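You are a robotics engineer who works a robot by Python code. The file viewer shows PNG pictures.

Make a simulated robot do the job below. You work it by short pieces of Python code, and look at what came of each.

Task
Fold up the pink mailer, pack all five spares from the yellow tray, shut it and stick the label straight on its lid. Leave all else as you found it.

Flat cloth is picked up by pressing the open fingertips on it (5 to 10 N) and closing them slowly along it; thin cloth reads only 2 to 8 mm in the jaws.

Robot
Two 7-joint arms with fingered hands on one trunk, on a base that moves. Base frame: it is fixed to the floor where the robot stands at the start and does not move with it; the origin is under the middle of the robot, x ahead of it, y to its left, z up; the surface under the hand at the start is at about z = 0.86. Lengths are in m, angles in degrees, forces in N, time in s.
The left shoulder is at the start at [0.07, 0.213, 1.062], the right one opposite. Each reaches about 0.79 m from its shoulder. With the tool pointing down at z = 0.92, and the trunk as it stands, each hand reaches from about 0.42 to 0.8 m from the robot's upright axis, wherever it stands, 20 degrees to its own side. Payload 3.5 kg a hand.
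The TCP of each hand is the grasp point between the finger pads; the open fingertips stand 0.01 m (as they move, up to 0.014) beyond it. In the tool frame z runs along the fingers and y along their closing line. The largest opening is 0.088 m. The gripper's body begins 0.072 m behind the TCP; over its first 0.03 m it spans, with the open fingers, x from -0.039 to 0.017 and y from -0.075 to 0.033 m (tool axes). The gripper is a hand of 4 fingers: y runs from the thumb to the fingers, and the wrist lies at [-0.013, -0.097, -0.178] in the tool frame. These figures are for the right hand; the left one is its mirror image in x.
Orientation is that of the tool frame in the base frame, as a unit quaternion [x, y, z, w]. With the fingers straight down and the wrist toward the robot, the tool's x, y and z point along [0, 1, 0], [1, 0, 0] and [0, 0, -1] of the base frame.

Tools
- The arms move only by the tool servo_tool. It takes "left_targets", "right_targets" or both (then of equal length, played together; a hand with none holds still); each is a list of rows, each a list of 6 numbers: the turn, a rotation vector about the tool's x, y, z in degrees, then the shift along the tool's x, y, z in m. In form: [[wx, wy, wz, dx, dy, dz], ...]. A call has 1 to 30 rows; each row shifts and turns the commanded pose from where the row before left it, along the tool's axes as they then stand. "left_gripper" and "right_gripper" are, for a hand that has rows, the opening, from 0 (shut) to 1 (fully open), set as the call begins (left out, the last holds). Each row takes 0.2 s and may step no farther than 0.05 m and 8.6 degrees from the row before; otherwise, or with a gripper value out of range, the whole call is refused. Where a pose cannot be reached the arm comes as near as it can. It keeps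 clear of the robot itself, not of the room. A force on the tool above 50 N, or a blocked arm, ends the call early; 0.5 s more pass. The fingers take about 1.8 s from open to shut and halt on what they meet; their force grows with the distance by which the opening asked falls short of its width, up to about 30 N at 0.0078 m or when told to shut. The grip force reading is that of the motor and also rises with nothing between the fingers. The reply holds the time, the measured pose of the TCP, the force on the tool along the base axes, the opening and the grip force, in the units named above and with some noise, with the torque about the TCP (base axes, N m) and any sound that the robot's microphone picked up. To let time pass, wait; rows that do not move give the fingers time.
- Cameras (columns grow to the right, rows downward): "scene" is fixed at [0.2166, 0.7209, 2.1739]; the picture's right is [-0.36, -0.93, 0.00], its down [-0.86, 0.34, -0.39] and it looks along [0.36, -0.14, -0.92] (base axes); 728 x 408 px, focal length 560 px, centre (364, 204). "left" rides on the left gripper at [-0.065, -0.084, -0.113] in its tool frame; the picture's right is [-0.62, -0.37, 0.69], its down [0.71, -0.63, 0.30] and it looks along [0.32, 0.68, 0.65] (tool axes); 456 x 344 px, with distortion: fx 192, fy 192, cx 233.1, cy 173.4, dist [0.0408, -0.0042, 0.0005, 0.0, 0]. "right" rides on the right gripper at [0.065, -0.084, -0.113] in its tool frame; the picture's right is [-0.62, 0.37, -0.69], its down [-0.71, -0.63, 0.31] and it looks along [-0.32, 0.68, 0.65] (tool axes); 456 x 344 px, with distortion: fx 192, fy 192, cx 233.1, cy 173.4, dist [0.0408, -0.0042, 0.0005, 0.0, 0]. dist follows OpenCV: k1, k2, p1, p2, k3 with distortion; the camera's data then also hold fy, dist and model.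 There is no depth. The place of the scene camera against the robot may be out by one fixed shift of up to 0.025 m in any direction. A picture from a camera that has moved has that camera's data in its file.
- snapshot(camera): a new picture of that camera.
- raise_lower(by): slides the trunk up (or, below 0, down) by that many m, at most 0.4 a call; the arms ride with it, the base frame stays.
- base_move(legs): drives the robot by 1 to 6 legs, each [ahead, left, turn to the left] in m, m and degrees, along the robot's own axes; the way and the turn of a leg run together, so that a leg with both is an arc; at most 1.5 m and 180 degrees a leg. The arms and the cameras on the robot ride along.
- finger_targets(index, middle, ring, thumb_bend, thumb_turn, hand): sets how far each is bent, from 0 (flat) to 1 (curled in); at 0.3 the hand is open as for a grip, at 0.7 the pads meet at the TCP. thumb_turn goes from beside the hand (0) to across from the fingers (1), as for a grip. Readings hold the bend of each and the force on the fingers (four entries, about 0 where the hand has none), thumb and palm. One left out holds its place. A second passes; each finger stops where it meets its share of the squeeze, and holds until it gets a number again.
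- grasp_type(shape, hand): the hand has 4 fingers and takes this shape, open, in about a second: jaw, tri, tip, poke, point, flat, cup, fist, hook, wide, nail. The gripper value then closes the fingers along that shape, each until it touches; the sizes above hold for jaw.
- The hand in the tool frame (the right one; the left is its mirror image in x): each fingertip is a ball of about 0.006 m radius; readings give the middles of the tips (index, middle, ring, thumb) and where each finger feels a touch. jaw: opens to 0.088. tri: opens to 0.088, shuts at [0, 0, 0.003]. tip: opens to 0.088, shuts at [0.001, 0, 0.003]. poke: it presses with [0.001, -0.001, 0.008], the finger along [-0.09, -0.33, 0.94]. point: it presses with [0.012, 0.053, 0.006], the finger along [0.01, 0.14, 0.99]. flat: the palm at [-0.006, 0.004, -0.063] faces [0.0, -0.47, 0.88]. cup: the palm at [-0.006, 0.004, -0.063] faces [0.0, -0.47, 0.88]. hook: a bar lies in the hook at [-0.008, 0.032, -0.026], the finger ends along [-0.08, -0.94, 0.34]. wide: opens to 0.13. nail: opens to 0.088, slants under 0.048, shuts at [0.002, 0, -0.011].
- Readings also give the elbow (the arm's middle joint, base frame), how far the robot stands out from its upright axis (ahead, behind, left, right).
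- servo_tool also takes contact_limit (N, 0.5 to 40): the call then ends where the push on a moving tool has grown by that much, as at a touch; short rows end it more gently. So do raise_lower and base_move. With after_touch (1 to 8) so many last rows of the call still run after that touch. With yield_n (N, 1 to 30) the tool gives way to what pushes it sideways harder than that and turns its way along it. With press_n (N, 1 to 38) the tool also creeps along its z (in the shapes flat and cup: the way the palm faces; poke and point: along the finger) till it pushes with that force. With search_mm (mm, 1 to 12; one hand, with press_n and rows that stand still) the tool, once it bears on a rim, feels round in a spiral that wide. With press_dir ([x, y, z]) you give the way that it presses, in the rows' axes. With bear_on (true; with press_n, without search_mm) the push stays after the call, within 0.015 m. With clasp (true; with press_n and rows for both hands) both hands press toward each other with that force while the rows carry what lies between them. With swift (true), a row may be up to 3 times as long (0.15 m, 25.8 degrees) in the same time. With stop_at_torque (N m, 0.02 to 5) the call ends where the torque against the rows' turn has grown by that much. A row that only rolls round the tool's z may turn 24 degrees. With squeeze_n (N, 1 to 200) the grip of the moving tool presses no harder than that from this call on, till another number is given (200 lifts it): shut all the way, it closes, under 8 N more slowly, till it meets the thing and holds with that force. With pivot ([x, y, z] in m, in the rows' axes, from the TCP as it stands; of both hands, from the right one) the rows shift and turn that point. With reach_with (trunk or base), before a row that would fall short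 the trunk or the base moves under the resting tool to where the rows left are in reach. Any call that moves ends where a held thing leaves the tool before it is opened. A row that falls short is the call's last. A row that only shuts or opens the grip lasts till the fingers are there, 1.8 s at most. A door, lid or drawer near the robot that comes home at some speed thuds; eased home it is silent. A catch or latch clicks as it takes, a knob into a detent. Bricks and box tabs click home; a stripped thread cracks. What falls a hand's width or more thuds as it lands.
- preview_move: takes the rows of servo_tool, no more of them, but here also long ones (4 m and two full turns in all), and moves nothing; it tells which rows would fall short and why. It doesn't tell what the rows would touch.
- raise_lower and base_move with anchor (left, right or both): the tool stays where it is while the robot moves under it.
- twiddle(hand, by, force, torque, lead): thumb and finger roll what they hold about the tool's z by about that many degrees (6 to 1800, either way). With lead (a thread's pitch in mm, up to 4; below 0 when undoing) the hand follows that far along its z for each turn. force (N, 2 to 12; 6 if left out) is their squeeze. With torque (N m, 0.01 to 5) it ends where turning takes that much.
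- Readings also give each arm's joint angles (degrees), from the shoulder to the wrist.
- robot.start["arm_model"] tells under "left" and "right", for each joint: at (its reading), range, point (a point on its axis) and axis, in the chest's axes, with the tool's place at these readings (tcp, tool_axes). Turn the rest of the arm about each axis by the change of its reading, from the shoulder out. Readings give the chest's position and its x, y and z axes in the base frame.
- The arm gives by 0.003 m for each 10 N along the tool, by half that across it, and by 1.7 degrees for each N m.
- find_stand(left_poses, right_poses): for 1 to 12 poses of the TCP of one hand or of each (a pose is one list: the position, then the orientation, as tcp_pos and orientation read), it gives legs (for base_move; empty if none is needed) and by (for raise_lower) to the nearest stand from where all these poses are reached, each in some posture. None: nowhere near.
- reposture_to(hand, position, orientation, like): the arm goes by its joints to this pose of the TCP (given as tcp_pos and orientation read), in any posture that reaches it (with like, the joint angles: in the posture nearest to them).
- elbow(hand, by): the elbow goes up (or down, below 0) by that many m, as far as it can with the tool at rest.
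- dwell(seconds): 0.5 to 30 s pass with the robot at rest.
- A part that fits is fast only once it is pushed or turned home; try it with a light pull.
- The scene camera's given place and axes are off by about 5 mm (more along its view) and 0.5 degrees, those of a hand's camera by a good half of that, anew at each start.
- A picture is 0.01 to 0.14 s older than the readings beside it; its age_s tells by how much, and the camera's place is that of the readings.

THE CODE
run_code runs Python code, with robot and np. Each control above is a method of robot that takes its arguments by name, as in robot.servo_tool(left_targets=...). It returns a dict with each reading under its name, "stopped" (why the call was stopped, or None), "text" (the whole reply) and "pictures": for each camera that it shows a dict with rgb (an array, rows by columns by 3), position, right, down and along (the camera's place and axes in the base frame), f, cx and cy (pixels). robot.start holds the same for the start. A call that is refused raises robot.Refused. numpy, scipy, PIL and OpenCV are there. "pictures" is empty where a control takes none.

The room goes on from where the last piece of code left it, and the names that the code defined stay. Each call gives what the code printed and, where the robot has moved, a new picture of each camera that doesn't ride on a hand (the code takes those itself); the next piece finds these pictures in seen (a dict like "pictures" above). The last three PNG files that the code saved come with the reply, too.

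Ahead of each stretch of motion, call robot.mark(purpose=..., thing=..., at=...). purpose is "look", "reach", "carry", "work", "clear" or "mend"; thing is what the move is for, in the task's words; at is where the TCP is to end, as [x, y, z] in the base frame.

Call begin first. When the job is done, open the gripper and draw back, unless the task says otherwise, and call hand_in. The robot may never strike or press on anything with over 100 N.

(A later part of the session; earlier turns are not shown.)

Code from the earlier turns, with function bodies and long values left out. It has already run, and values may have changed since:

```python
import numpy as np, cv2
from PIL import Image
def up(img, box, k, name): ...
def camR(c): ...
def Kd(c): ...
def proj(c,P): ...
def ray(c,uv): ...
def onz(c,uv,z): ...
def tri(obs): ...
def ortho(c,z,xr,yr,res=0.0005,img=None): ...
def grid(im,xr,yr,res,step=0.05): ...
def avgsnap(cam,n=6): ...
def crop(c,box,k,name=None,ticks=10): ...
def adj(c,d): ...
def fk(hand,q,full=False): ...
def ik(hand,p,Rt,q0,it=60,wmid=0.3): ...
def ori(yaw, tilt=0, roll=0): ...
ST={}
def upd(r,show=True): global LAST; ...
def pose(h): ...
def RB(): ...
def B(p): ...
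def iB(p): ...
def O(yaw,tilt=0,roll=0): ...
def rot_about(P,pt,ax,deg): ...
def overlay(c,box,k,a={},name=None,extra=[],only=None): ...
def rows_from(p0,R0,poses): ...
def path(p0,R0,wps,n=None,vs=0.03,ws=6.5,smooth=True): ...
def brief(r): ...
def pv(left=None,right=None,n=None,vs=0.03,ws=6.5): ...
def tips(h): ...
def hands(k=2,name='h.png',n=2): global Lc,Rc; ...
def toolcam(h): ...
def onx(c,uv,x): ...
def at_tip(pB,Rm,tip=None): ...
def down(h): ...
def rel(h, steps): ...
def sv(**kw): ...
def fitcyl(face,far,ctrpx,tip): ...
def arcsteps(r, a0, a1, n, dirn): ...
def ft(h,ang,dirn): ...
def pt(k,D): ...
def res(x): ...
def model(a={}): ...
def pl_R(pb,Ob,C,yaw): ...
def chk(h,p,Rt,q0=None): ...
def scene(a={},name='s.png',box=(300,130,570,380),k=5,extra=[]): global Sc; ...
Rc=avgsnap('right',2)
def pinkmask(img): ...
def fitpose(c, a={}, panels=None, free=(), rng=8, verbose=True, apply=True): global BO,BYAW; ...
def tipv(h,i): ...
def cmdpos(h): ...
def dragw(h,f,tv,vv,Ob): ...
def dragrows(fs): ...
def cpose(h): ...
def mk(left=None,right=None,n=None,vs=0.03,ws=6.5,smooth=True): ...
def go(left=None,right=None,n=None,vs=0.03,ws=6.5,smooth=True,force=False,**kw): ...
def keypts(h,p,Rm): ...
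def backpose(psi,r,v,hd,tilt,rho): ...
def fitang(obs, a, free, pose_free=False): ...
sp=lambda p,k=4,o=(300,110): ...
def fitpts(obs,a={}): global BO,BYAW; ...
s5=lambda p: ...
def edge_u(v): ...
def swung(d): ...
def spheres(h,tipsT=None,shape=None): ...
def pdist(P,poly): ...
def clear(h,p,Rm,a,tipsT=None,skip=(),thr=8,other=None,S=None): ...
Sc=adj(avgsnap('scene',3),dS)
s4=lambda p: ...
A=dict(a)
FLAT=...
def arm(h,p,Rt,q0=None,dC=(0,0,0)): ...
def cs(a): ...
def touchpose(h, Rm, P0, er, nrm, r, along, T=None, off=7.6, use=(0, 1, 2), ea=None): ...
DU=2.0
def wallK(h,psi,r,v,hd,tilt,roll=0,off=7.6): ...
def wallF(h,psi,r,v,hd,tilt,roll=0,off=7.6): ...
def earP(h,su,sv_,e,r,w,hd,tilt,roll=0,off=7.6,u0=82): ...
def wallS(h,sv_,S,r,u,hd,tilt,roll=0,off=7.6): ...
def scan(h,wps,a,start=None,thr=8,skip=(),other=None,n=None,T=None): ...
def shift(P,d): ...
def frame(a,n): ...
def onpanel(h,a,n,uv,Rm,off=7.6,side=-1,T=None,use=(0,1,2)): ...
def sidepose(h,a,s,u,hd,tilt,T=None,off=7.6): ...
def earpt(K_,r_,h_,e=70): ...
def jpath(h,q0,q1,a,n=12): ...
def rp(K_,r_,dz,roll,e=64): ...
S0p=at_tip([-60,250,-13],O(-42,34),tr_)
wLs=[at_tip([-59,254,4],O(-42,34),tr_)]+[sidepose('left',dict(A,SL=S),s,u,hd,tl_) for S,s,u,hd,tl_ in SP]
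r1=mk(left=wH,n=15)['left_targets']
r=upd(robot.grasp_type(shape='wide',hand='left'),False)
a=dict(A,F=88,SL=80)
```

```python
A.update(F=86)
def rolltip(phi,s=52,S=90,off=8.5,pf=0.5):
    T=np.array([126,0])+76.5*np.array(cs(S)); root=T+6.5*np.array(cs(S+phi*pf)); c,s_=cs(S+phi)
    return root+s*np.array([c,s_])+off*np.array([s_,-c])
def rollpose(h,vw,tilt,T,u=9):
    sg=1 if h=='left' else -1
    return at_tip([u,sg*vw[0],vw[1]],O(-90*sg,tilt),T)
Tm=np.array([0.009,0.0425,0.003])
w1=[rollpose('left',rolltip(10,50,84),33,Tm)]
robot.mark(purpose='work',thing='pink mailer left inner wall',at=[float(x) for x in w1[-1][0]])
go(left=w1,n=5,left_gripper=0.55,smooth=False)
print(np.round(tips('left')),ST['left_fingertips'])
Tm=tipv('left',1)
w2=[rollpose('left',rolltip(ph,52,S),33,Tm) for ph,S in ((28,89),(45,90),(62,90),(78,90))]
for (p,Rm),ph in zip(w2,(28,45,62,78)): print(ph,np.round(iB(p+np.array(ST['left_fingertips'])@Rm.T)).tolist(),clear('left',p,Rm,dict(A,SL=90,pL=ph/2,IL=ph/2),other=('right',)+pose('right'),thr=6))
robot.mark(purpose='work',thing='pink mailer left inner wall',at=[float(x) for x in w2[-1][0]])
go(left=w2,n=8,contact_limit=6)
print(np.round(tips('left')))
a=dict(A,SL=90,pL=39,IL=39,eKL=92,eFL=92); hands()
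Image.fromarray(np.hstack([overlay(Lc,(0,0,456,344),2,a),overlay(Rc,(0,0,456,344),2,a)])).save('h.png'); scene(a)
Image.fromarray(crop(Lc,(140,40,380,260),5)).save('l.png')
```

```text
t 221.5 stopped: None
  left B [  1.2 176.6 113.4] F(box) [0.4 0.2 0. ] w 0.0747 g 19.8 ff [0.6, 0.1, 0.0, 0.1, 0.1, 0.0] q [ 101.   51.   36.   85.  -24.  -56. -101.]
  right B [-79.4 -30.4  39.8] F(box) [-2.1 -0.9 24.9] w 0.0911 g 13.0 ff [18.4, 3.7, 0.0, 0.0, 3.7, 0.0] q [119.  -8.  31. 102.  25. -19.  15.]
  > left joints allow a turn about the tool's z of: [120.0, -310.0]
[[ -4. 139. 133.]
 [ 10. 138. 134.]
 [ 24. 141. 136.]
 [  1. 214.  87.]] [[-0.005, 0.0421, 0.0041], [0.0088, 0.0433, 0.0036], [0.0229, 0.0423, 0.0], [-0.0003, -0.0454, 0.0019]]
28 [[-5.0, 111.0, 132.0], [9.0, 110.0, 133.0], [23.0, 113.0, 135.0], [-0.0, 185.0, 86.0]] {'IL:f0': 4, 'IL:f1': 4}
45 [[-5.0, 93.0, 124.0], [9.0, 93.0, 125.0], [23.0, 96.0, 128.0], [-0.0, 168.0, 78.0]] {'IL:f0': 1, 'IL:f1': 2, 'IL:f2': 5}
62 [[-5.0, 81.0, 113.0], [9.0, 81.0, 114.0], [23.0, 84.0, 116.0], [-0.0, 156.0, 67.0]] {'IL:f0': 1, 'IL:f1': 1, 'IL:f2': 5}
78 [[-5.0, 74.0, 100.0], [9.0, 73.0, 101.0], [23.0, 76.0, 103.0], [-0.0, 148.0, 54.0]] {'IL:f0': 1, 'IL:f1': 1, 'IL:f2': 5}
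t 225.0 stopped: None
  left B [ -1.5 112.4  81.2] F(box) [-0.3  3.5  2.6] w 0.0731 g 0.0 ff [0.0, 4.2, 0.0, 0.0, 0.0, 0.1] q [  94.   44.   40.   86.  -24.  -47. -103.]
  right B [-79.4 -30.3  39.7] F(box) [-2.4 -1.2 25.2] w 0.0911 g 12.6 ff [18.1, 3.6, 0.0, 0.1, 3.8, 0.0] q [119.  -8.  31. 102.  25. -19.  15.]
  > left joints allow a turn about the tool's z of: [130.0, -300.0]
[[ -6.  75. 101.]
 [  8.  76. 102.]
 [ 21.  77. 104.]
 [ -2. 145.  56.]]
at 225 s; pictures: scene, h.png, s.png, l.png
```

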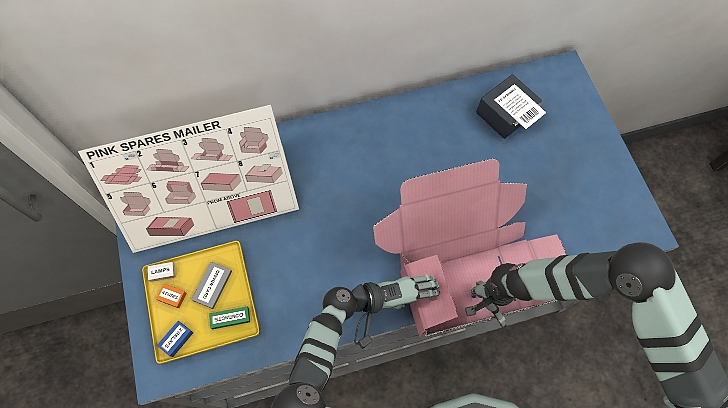

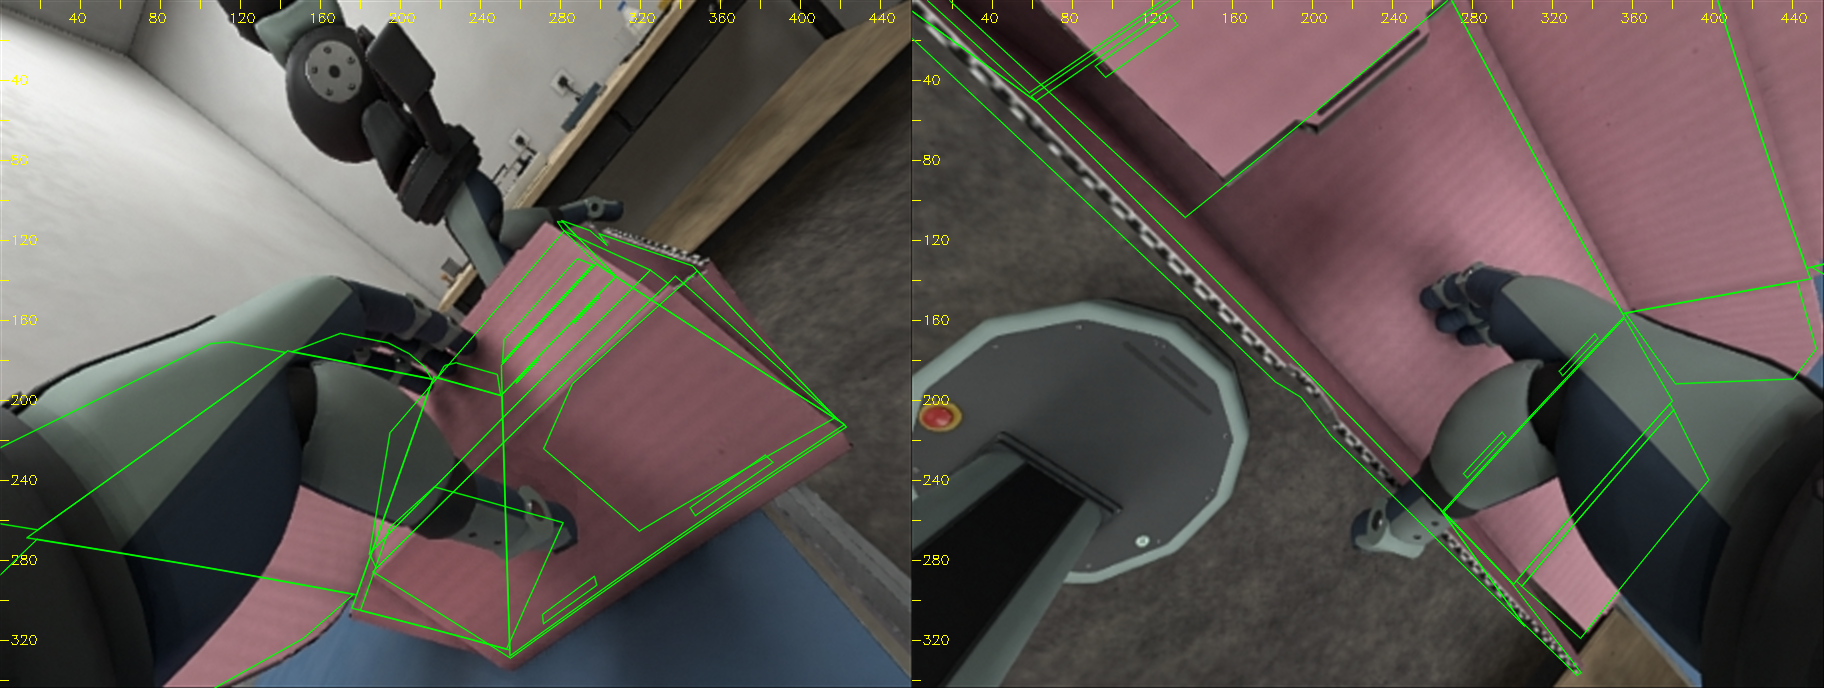

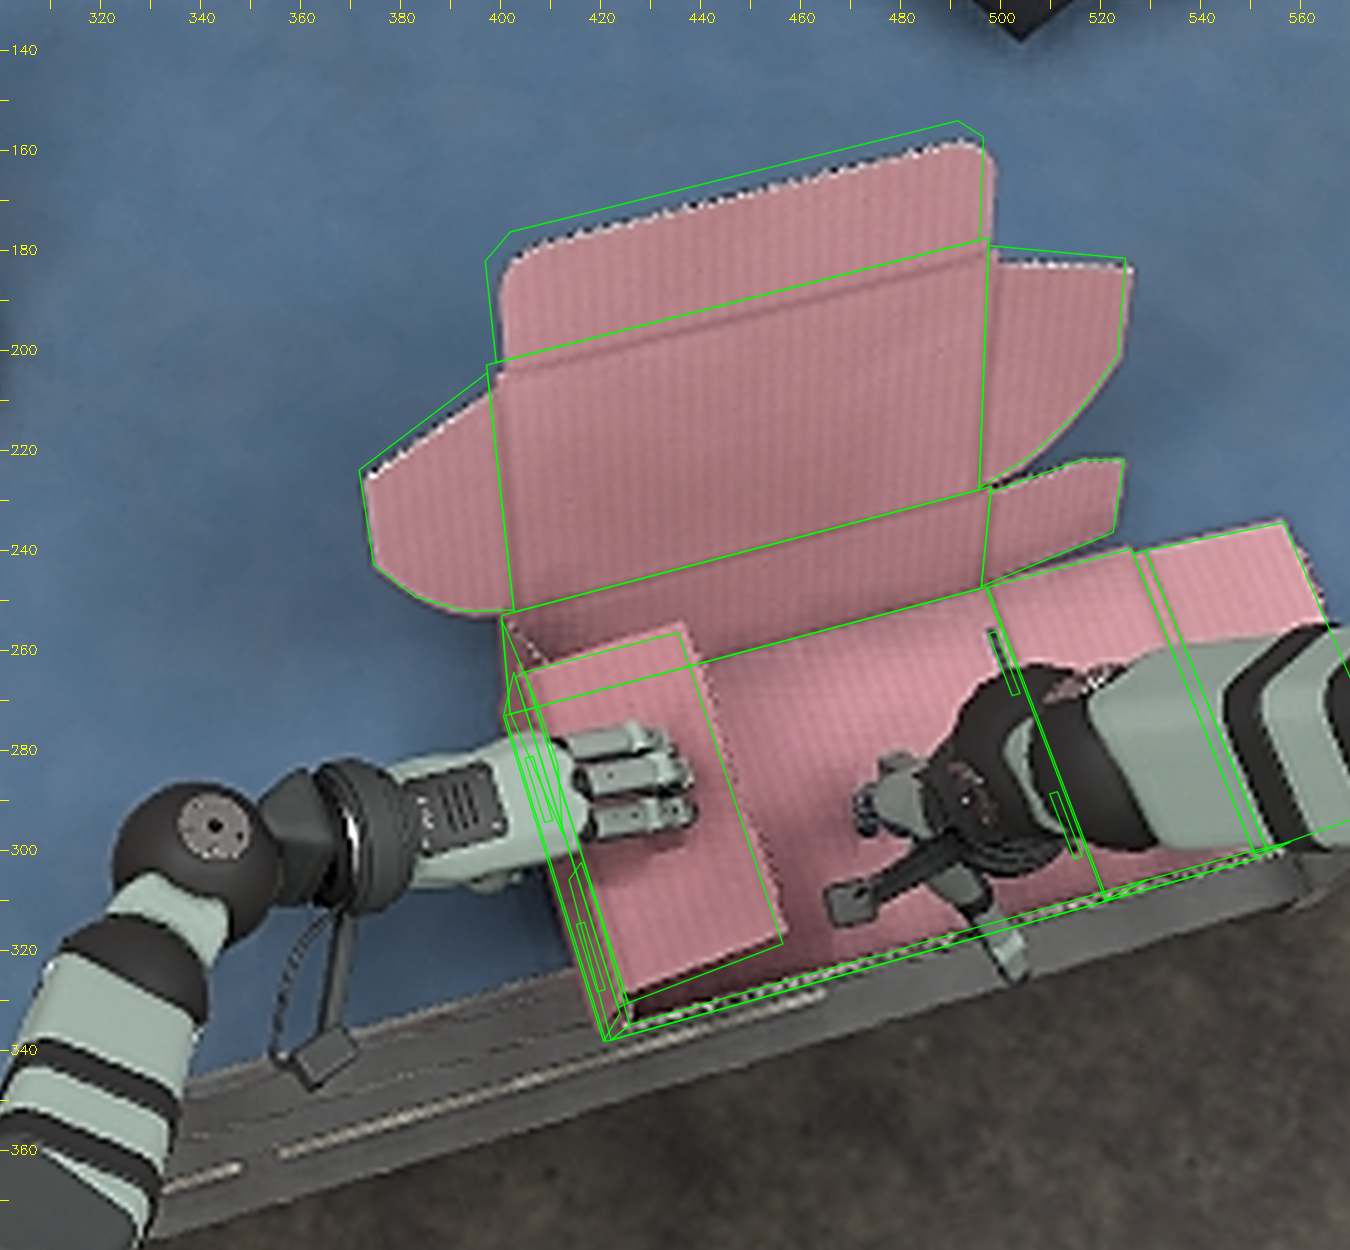

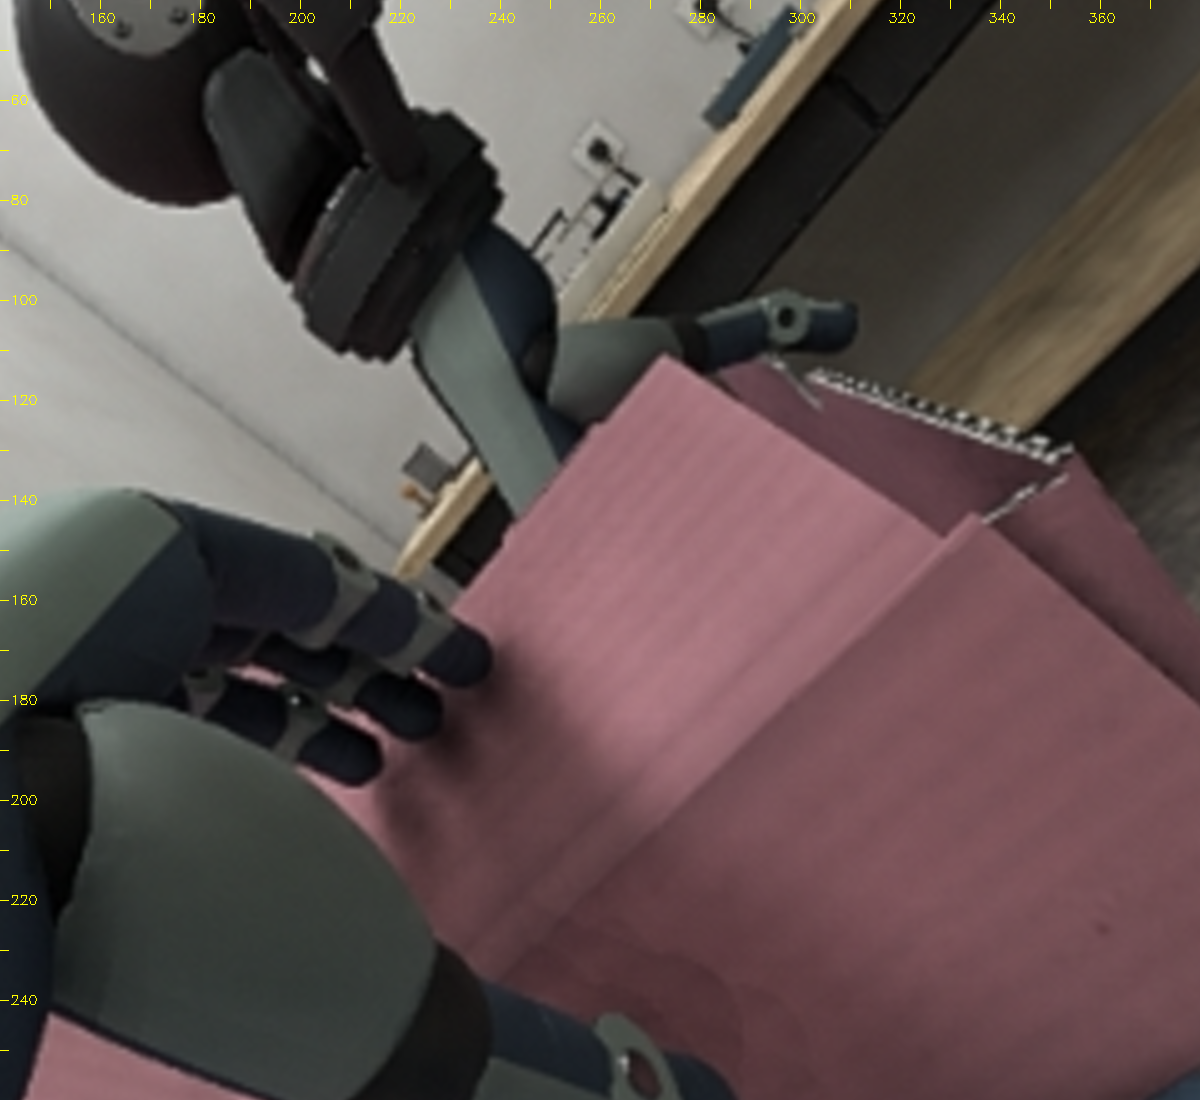

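```python
A.update(K=70,SL=90,pL=39,IL=39,eKL=117,eFL=90)
p0,R0_=cpose('left')
w2=[(p0+RB()@np.array([0,0.0005,-0.009]),R0_)]
robot.mark(purpose='work',thing='pink mailer left inner wall',at=[float(x) for x in w2[-1][0]])
go(left=w2,n=4,contact_limit=5)
print(np.round(tips('left')),ST.get('left_touch'))
a=dict(A,pL=44,IL=44); hands()
Image.fromarray(np.hstack([overlay(Lc,(0,0,456,344),2,a),overlay(Rc,(0,0,456,344),2,a)])).save('h.png'); scene(a)
Image.fromarray(crop(Sc,(380,230,480,350),10)).save('l.png')
```

```text
t 226.4 stopped: None
  left B [ -0.1 112.9  74. ] F(box) [-1.3  1.8  6.4] w 0.0738 g 0.1 ff [1.0, 5.6, 0.0, 0.1, 0.0, 0.1] q [  92.   44.   41.   85.  -25.  -47. -103.]
  right B [-79.5 -30.5  39.8] F(box) [-3.4 -1.1 23.9] w 0.0911 g 12.3 ff [17.5, 4.0, 0.0, 0.0, 3.5, 0.1] q [119.  -8.  31. 101.  25. -19.  15.]
  > left joints allow a turn about the tool's z of: [130.0, -310.0]
[[ -5.  75.  95.]
 [  9.  74.  97.]
 [ 23.  78.  98.]
 [ -0. 145.  48.]] [[-0.0049, 0.0412, 0.0079], [0.0075, 0.0463, 0.0084], None, None]
at 226 s; pictures: scene, h.png, s.png, l.png
```

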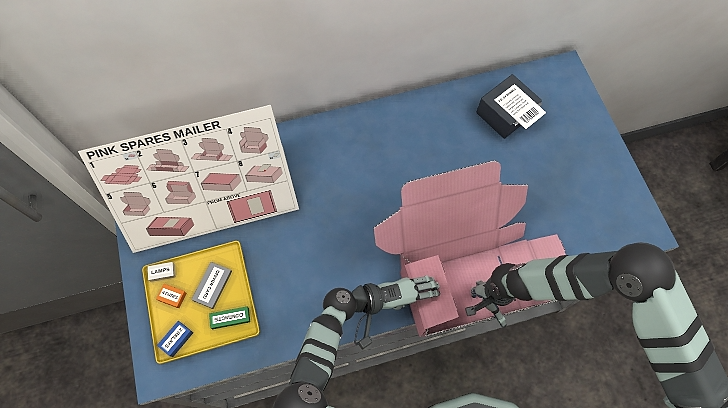

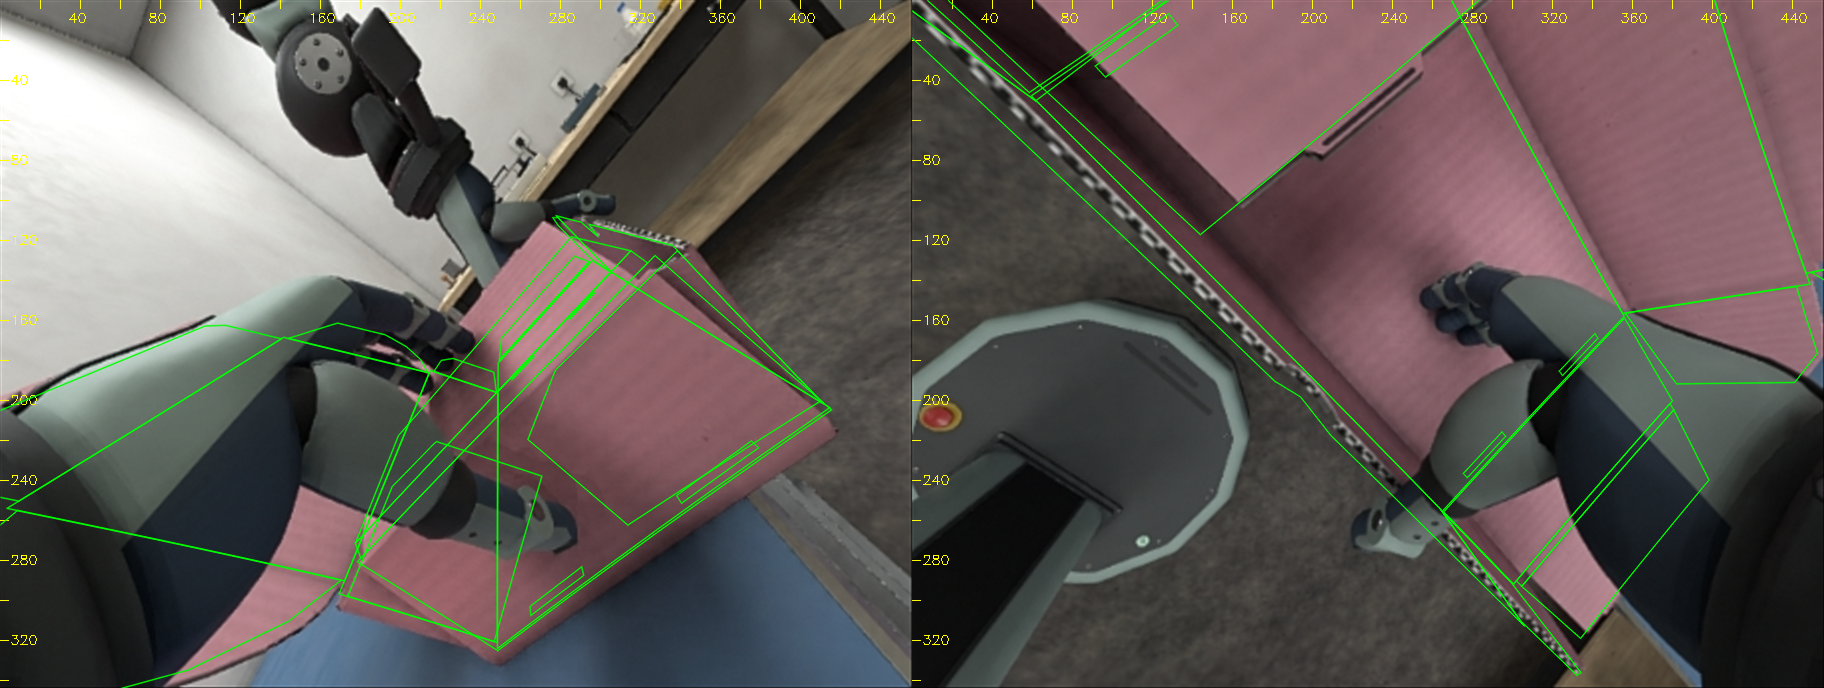

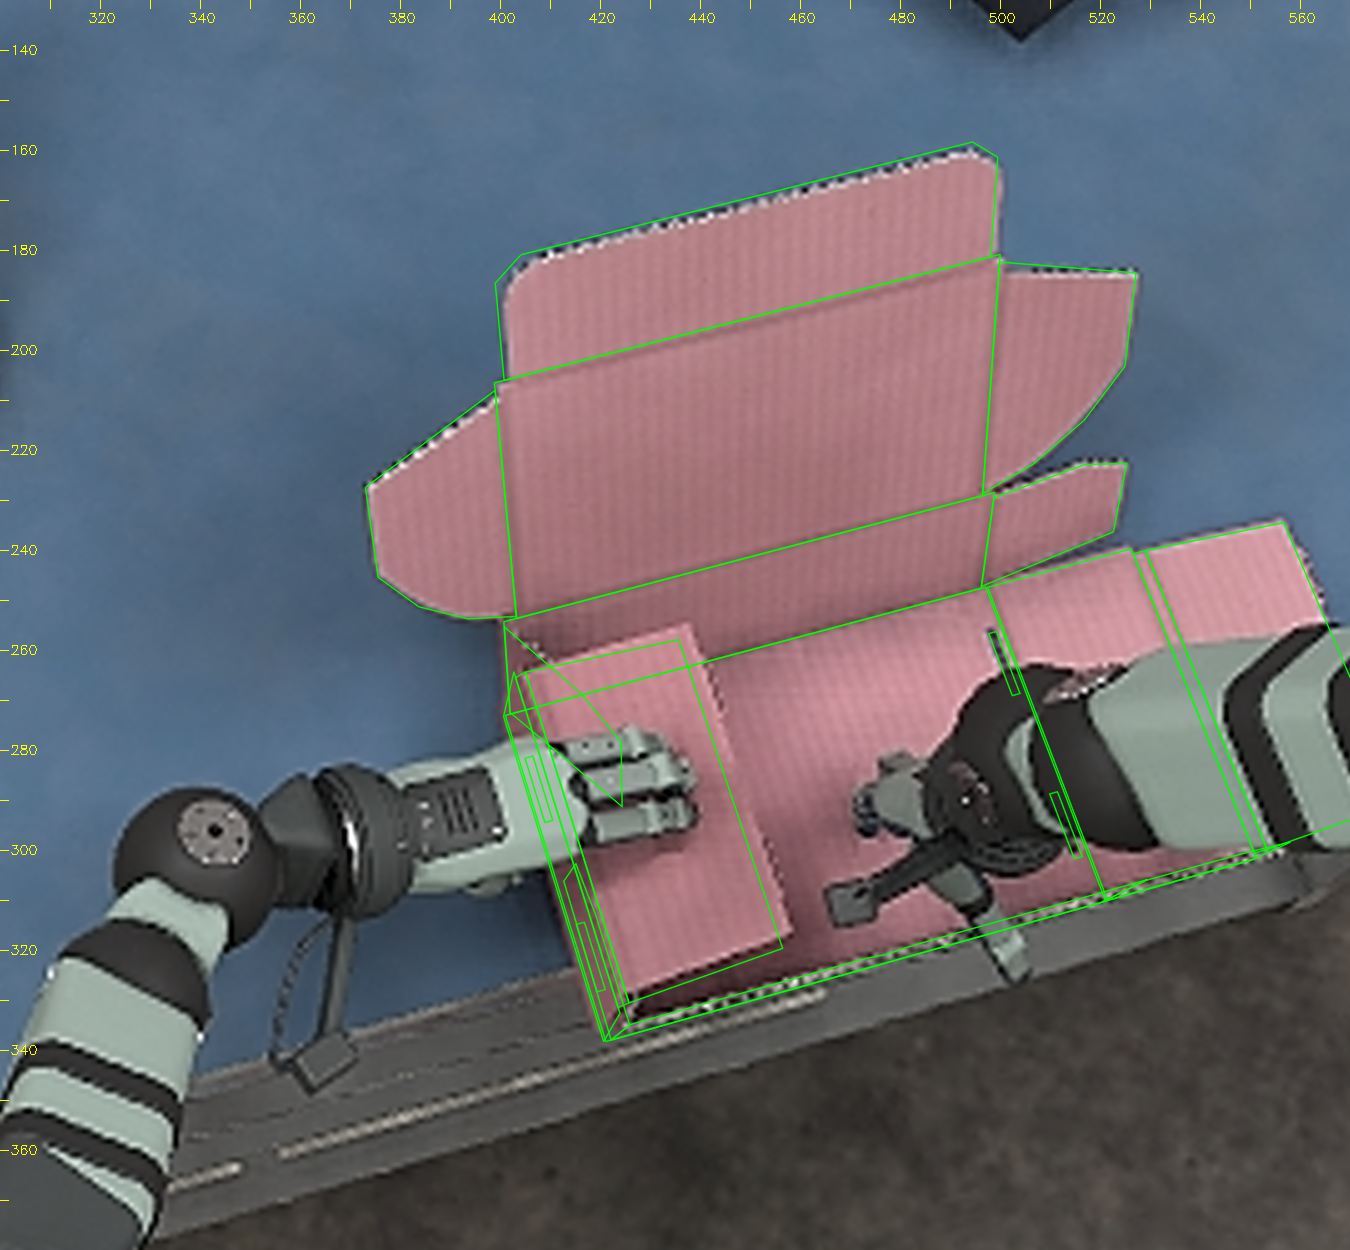

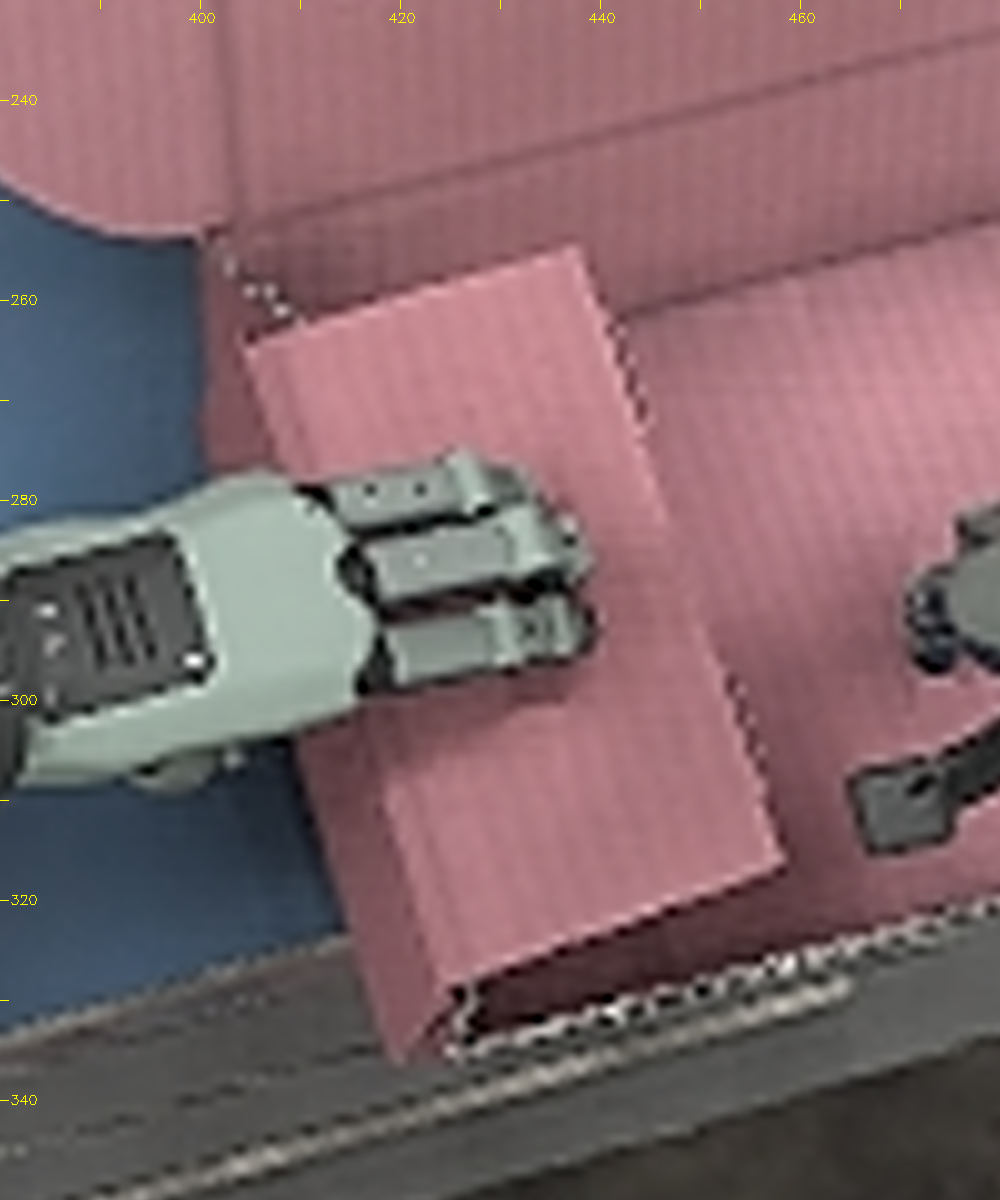

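```python
A.update(K=71,SL=94,pL=41,IL=41,eKL=120,eFL=100)
def topE(K_,lid=-5): 
    P=model(dict(A,K=K_,lid=lid))['T']; return (P[2]+P[3])/2+[DU,0,0]
for K_ in (71,80,90): print(K_,np.round(topE(K_)))
trw=np.array([-0.0089,0.0713,-0.0117]); TR6=np.array([[0.005,0.045,0.003],[-0.009,0.046,0.003],[-0.023,0.045,0],[0,-0.047,0.001]])
p0,R0_=cpose('right')
w1=[(p0+[0,0,0.004],R0_),(p0+[0,0,0.035],R0_),at_tip([10,-60,110],O(0,-28),trw)]
robot.mark(purpose='clear',thing='pink mailer base and front wall',at=[float(x) for x in w1[-1][0]])
rows=rows_from(p0,R0_,[(p0+[0,0,0.001],R0_),(p0+[0,0,0.006],R0_)]+path(p0+[0,0,0.006],R0_,w1[1:],5,smooth=False))
print(robot.preview_move(right_targets=rows)['text'][:60])
sv(right_targets=rows,right_gripper=1.0)
E=topE(71)
w2=[at_tip([90,-55,240],O(0,-12),TR6[1]),at_tip([E[0]-35,-50,E[2]+24],O(0,-2),TR6[1]),at_tip([E[0]+14,-50,E[2]+22],O(0,0),TR6[1]),at_tip([E[0]+16,-50,E[2]-16],O(0,0),TR6[1])]
scan('right',w2,A,thr=9,T=TR6,other=('left',)+pose('left'))
pv(right=w2)
a=dict(A,F=78); scene(a)
```

```text
71 [198.   0. 274.]
80 [154.   0. 289.]
90 [103.   0. 297.]
every row is in reach
right fingertips at the last pose, as 
t 228.4 stopped: None
  left B [  0.6 110.1  74. ] F(box) [-2.6 -0.6  8.4] w 0.0726 g 0.0 ff [0.6, 7.8, 0.0, 0.0, 0.1, 0.1] q [  93.   44.   41.   85.  -25.  -47. -104.]
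  right B [-52.7 -52.3 133.5] F(box) [-0.7 -0.5 -0.5] w 0.1281 g 0.1 ff [0.1, 0.1, 0.0, 0.0, 0.1, 0.0] q [136.  -2.  34. 109.  27. -23.  14.]
  > right joints allow a turn about the tool's z of: [30.0, -120.0]
rows 12
every row is in reach
right fingertips at the last pose, as now bent (base frame): [[0.649, 0.313, 1.135], [0.647, 0.299, 1.134], [0.645, 0.285, 1.137], [0.508, 0.324, 1.137]]
at 228 s; pictures: scene, s.png
```

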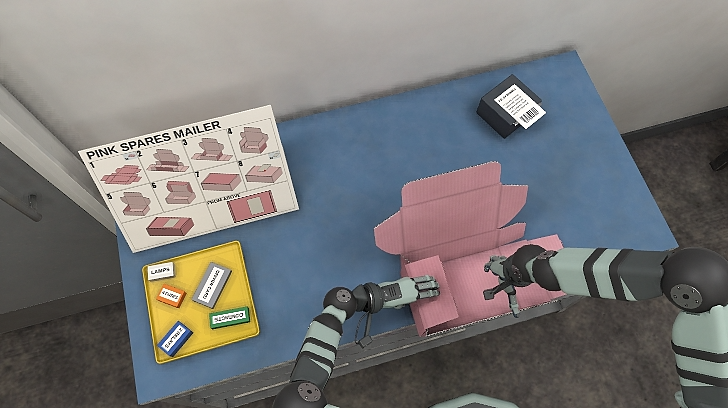

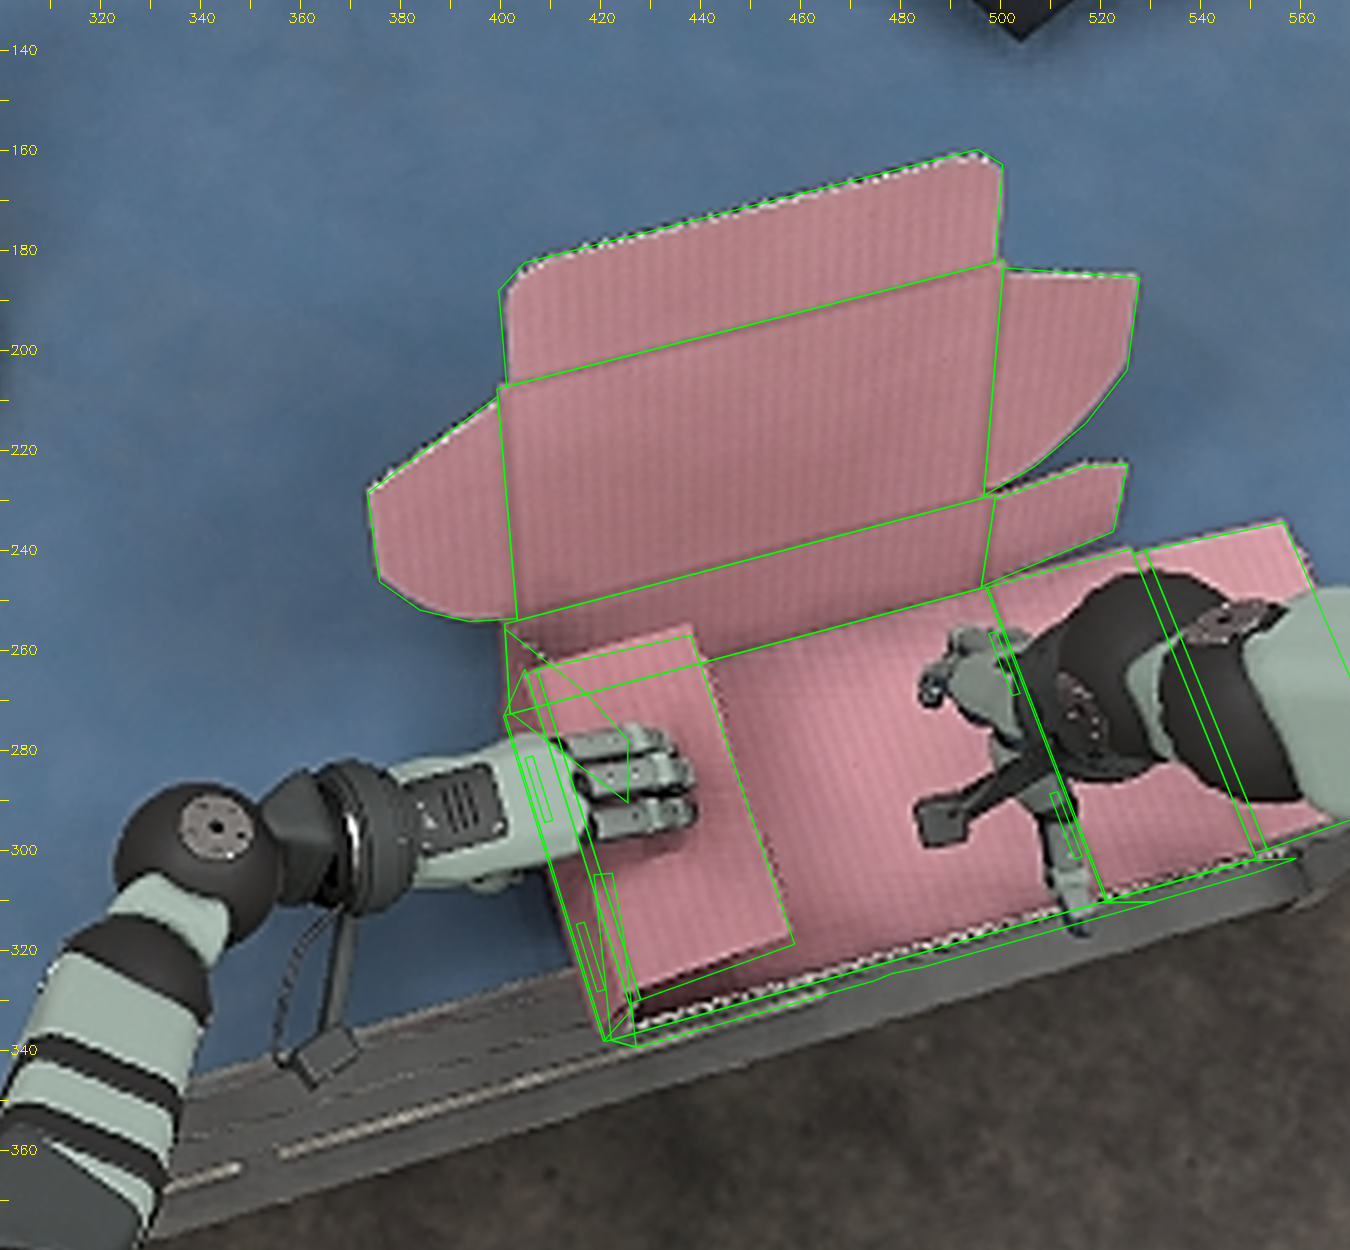

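```python
A.update(F=86)
robot.mark(purpose='reach',thing='pink mailer lid (bring the back wall upright)',at=[float(x) for x in w2[-1][0]])
go(right=w2,n=12,right_gripper=0.6)
print(np.round(tips('right')))
a=dict(A); hands()
Image.fromarray(np.hstack([overlay(Lc,(0,0,456,344),2,a),overlay(Rc,(0,0,456,344),2,a)])).save('h.png'); scene(a)
```

```text
t 231.3 stopped: None
  left B [  1.1 110.2  73.6] F(box) [-0.8 -1.   7.9] w 0.0726 g 0.1 ff [0.0, 7.4, 0.1, 0.0, 0.1, 0.1] q [  93.   44.   41.   85.  -25.  -47. -104.]
  right B [169.4 -42.2 260.2] F(box) [ 0.1  0.2 -0.2] w 0.0805 g 0.1 ff [0.0, 0.0, 0.0, 0.1, 0.0, 0.1] q [135.  -9.  25.  73.  26. -23.   3.]
  > right joints allow a turn about the tool's z of: [20.0, -80.0]
[[212. -38. 256.]
 [214. -51. 257.]
 [215. -65. 260.]
 [124. -43. 257.]]
at 231 s; pictures: scene, h.png, s.png
```

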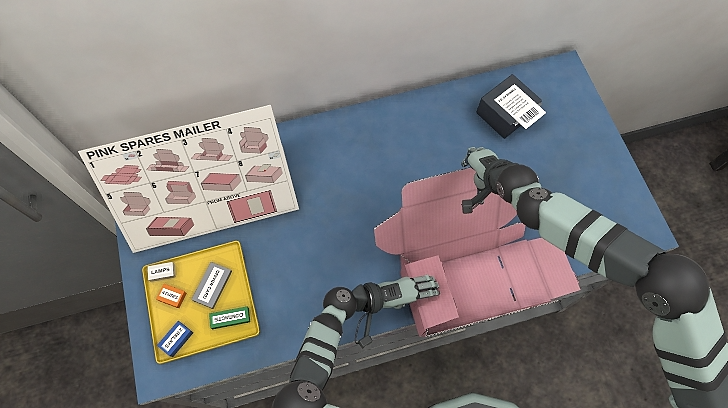

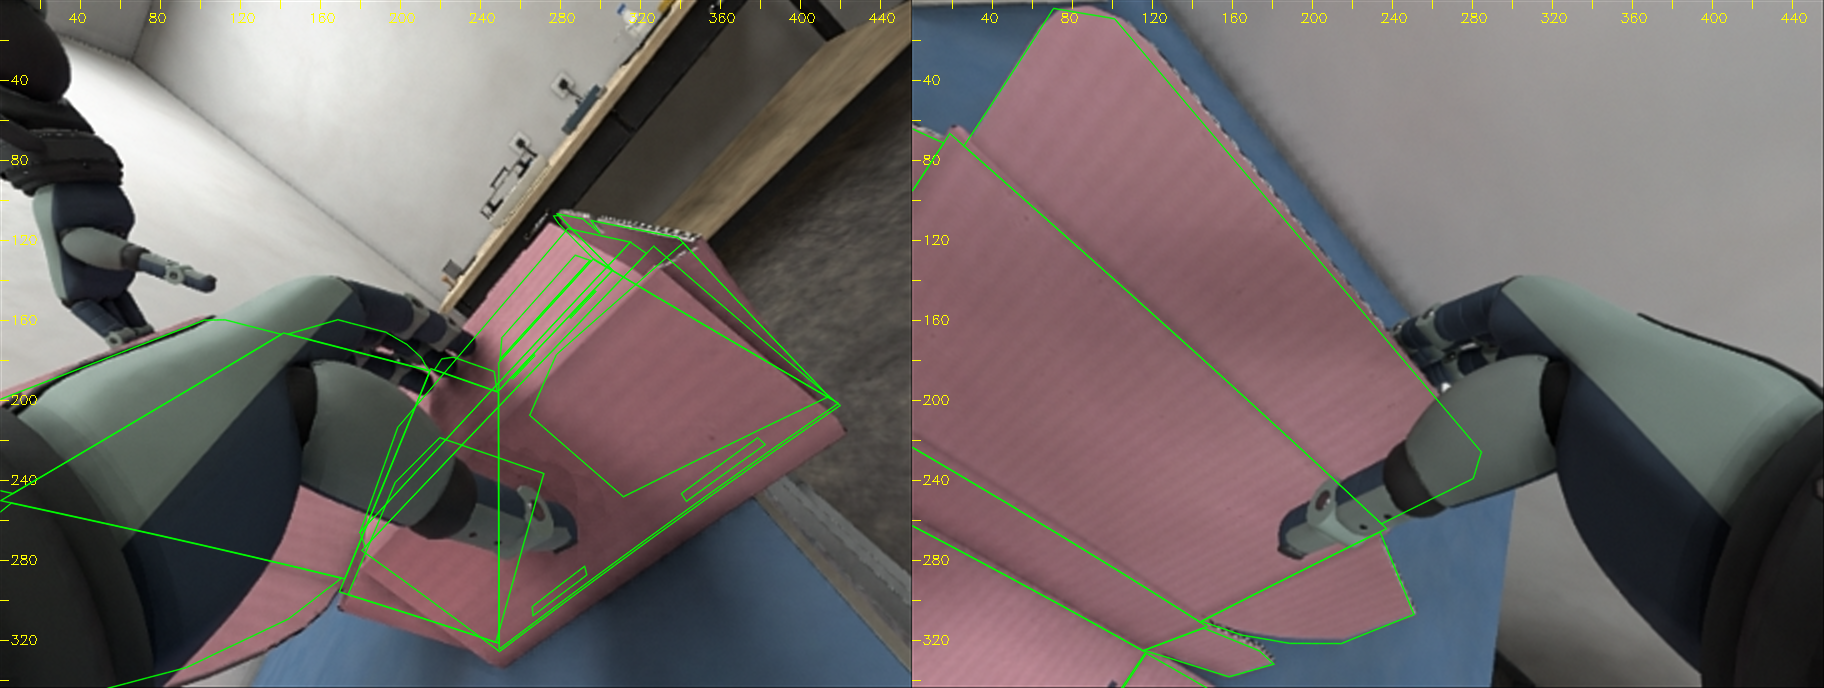

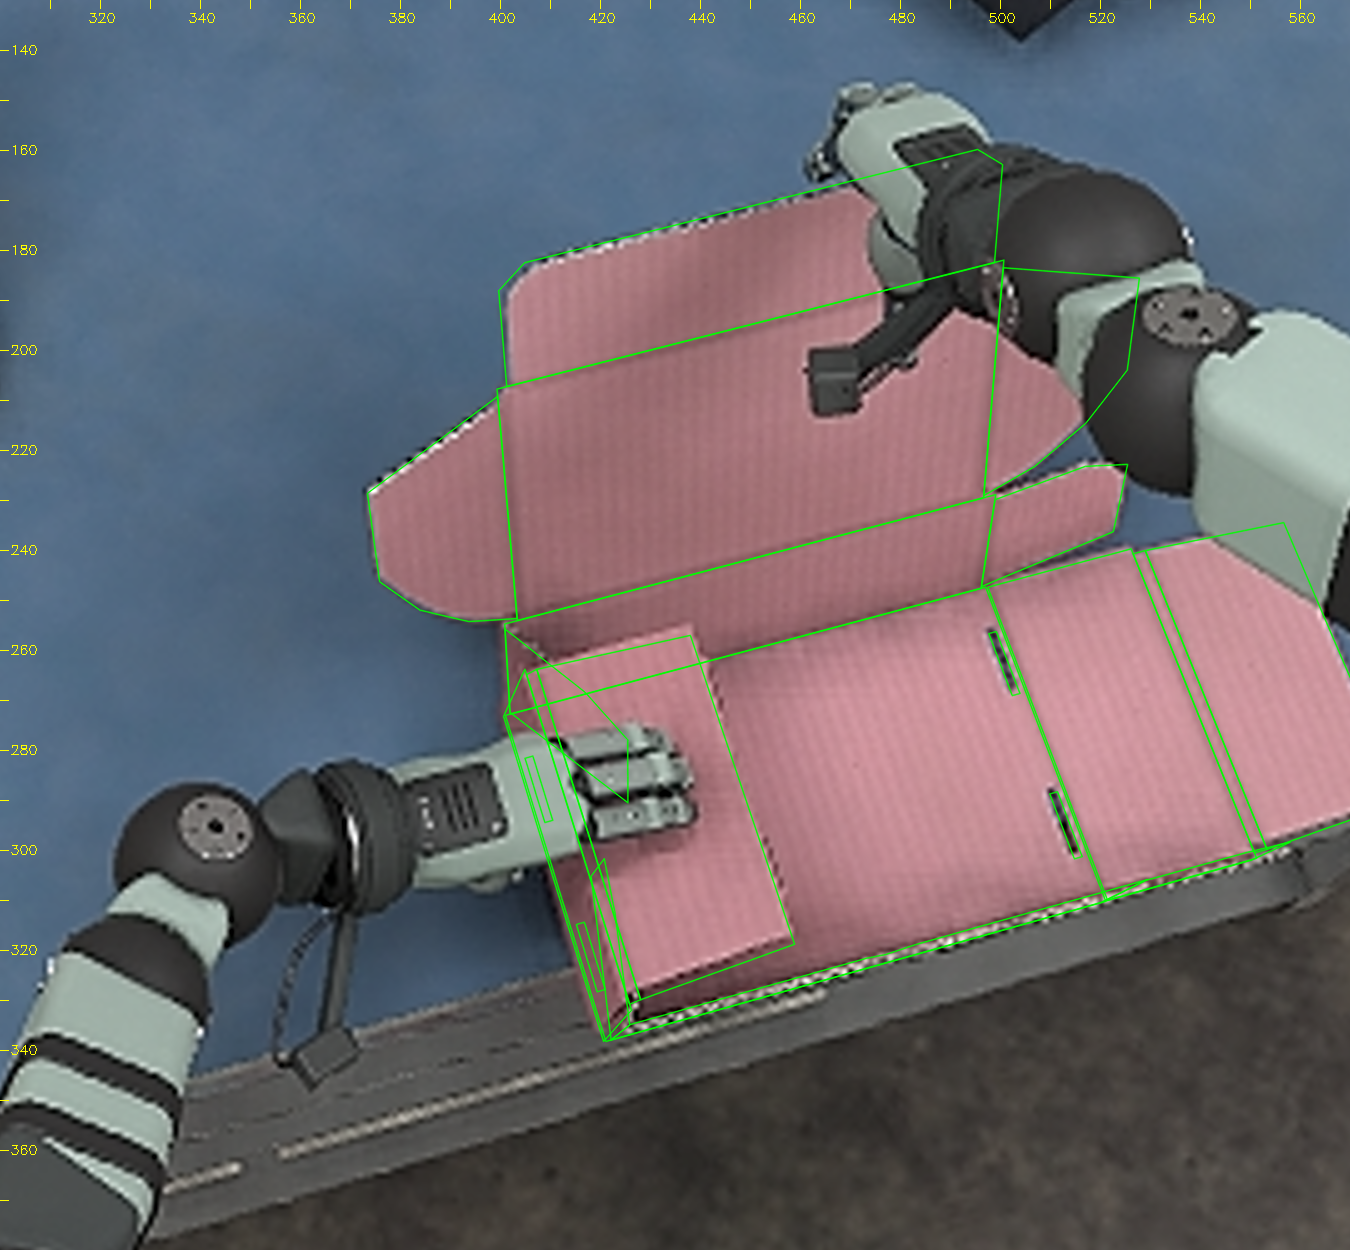

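```python
Tm_R=tipv('right',1)
w2=[at_tip(topE(K_)+[10,-50,-17],O(0,0),Tm_R) for K_ in (72,78,84,89.5)]
p0,R0_=cpose('right'); rr=rows_from(p0,R0_,path(p0,R0_,w2,10))
pl,Rl=cpose('left'); rl=rows_from(pl,Rl,[(pl+[0,0,d],Rl) for d in (0.002,0.0035,0.0035,0.0035,0.003,0.002,0.001,0,0,0)])
print(robot.preview_move(left_targets=rl,right_targets=rr)['text'][:60])
robot.mark(purpose='work',thing='pink mailer back wall (pull it upright by the lid)',at=[float(x) for x in w2[-1][0]])
sv(left_targets=rl,right_targets=rr)
print(np.round(tips('left')))
a=dict(A,K=89,eKL=97,SL=92,pL=43,IL=43); hands()
Image.fromarray(np.hstack([overlay(Lc,(0,0,456,344),2,a),overlay(Rc,(0,0,456,344),2,a)])).save('h.png'); scene(a)
Image.fromarray(crop(Sc,(380,230,480,350),10)).save('l.png')
```

```text
every row is in reach
left fingertips at the last pose, as n
t 233.8 stopped: None
  left B [  0.7 111.7  70.6] F(box) [-0.2  0.9  3.8] w 0.0719 g 0.1 ff [0.0, 3.5, 0.0, 0.0, 0.0, 0.0] q [  93.   44.   40.   85.  -24.  -47. -104.]
  right B [ 70.3 -42.3 283.5] F(box) [ 0.1 -0.4 -0.5] w 0.0789 g 0.0 ff [0.2, 0.0, 0.0, 0.0, 0.0, 0.1] q [152.  -4.  32. 101.  29. -15.  11.]
  > left joints allow a turn about the tool's z of: [130.0, -310.0]
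  > right joints allow a turn about the tool's z of: [30.0, -120.0]
[[ -4.  76.  91.]
 [  9.  75.  91.]
 [ 24.  76.  94.]
 [  0. 144.  45.]]
at 234 s; pictures: scene, h.png, s.png, l.png
```

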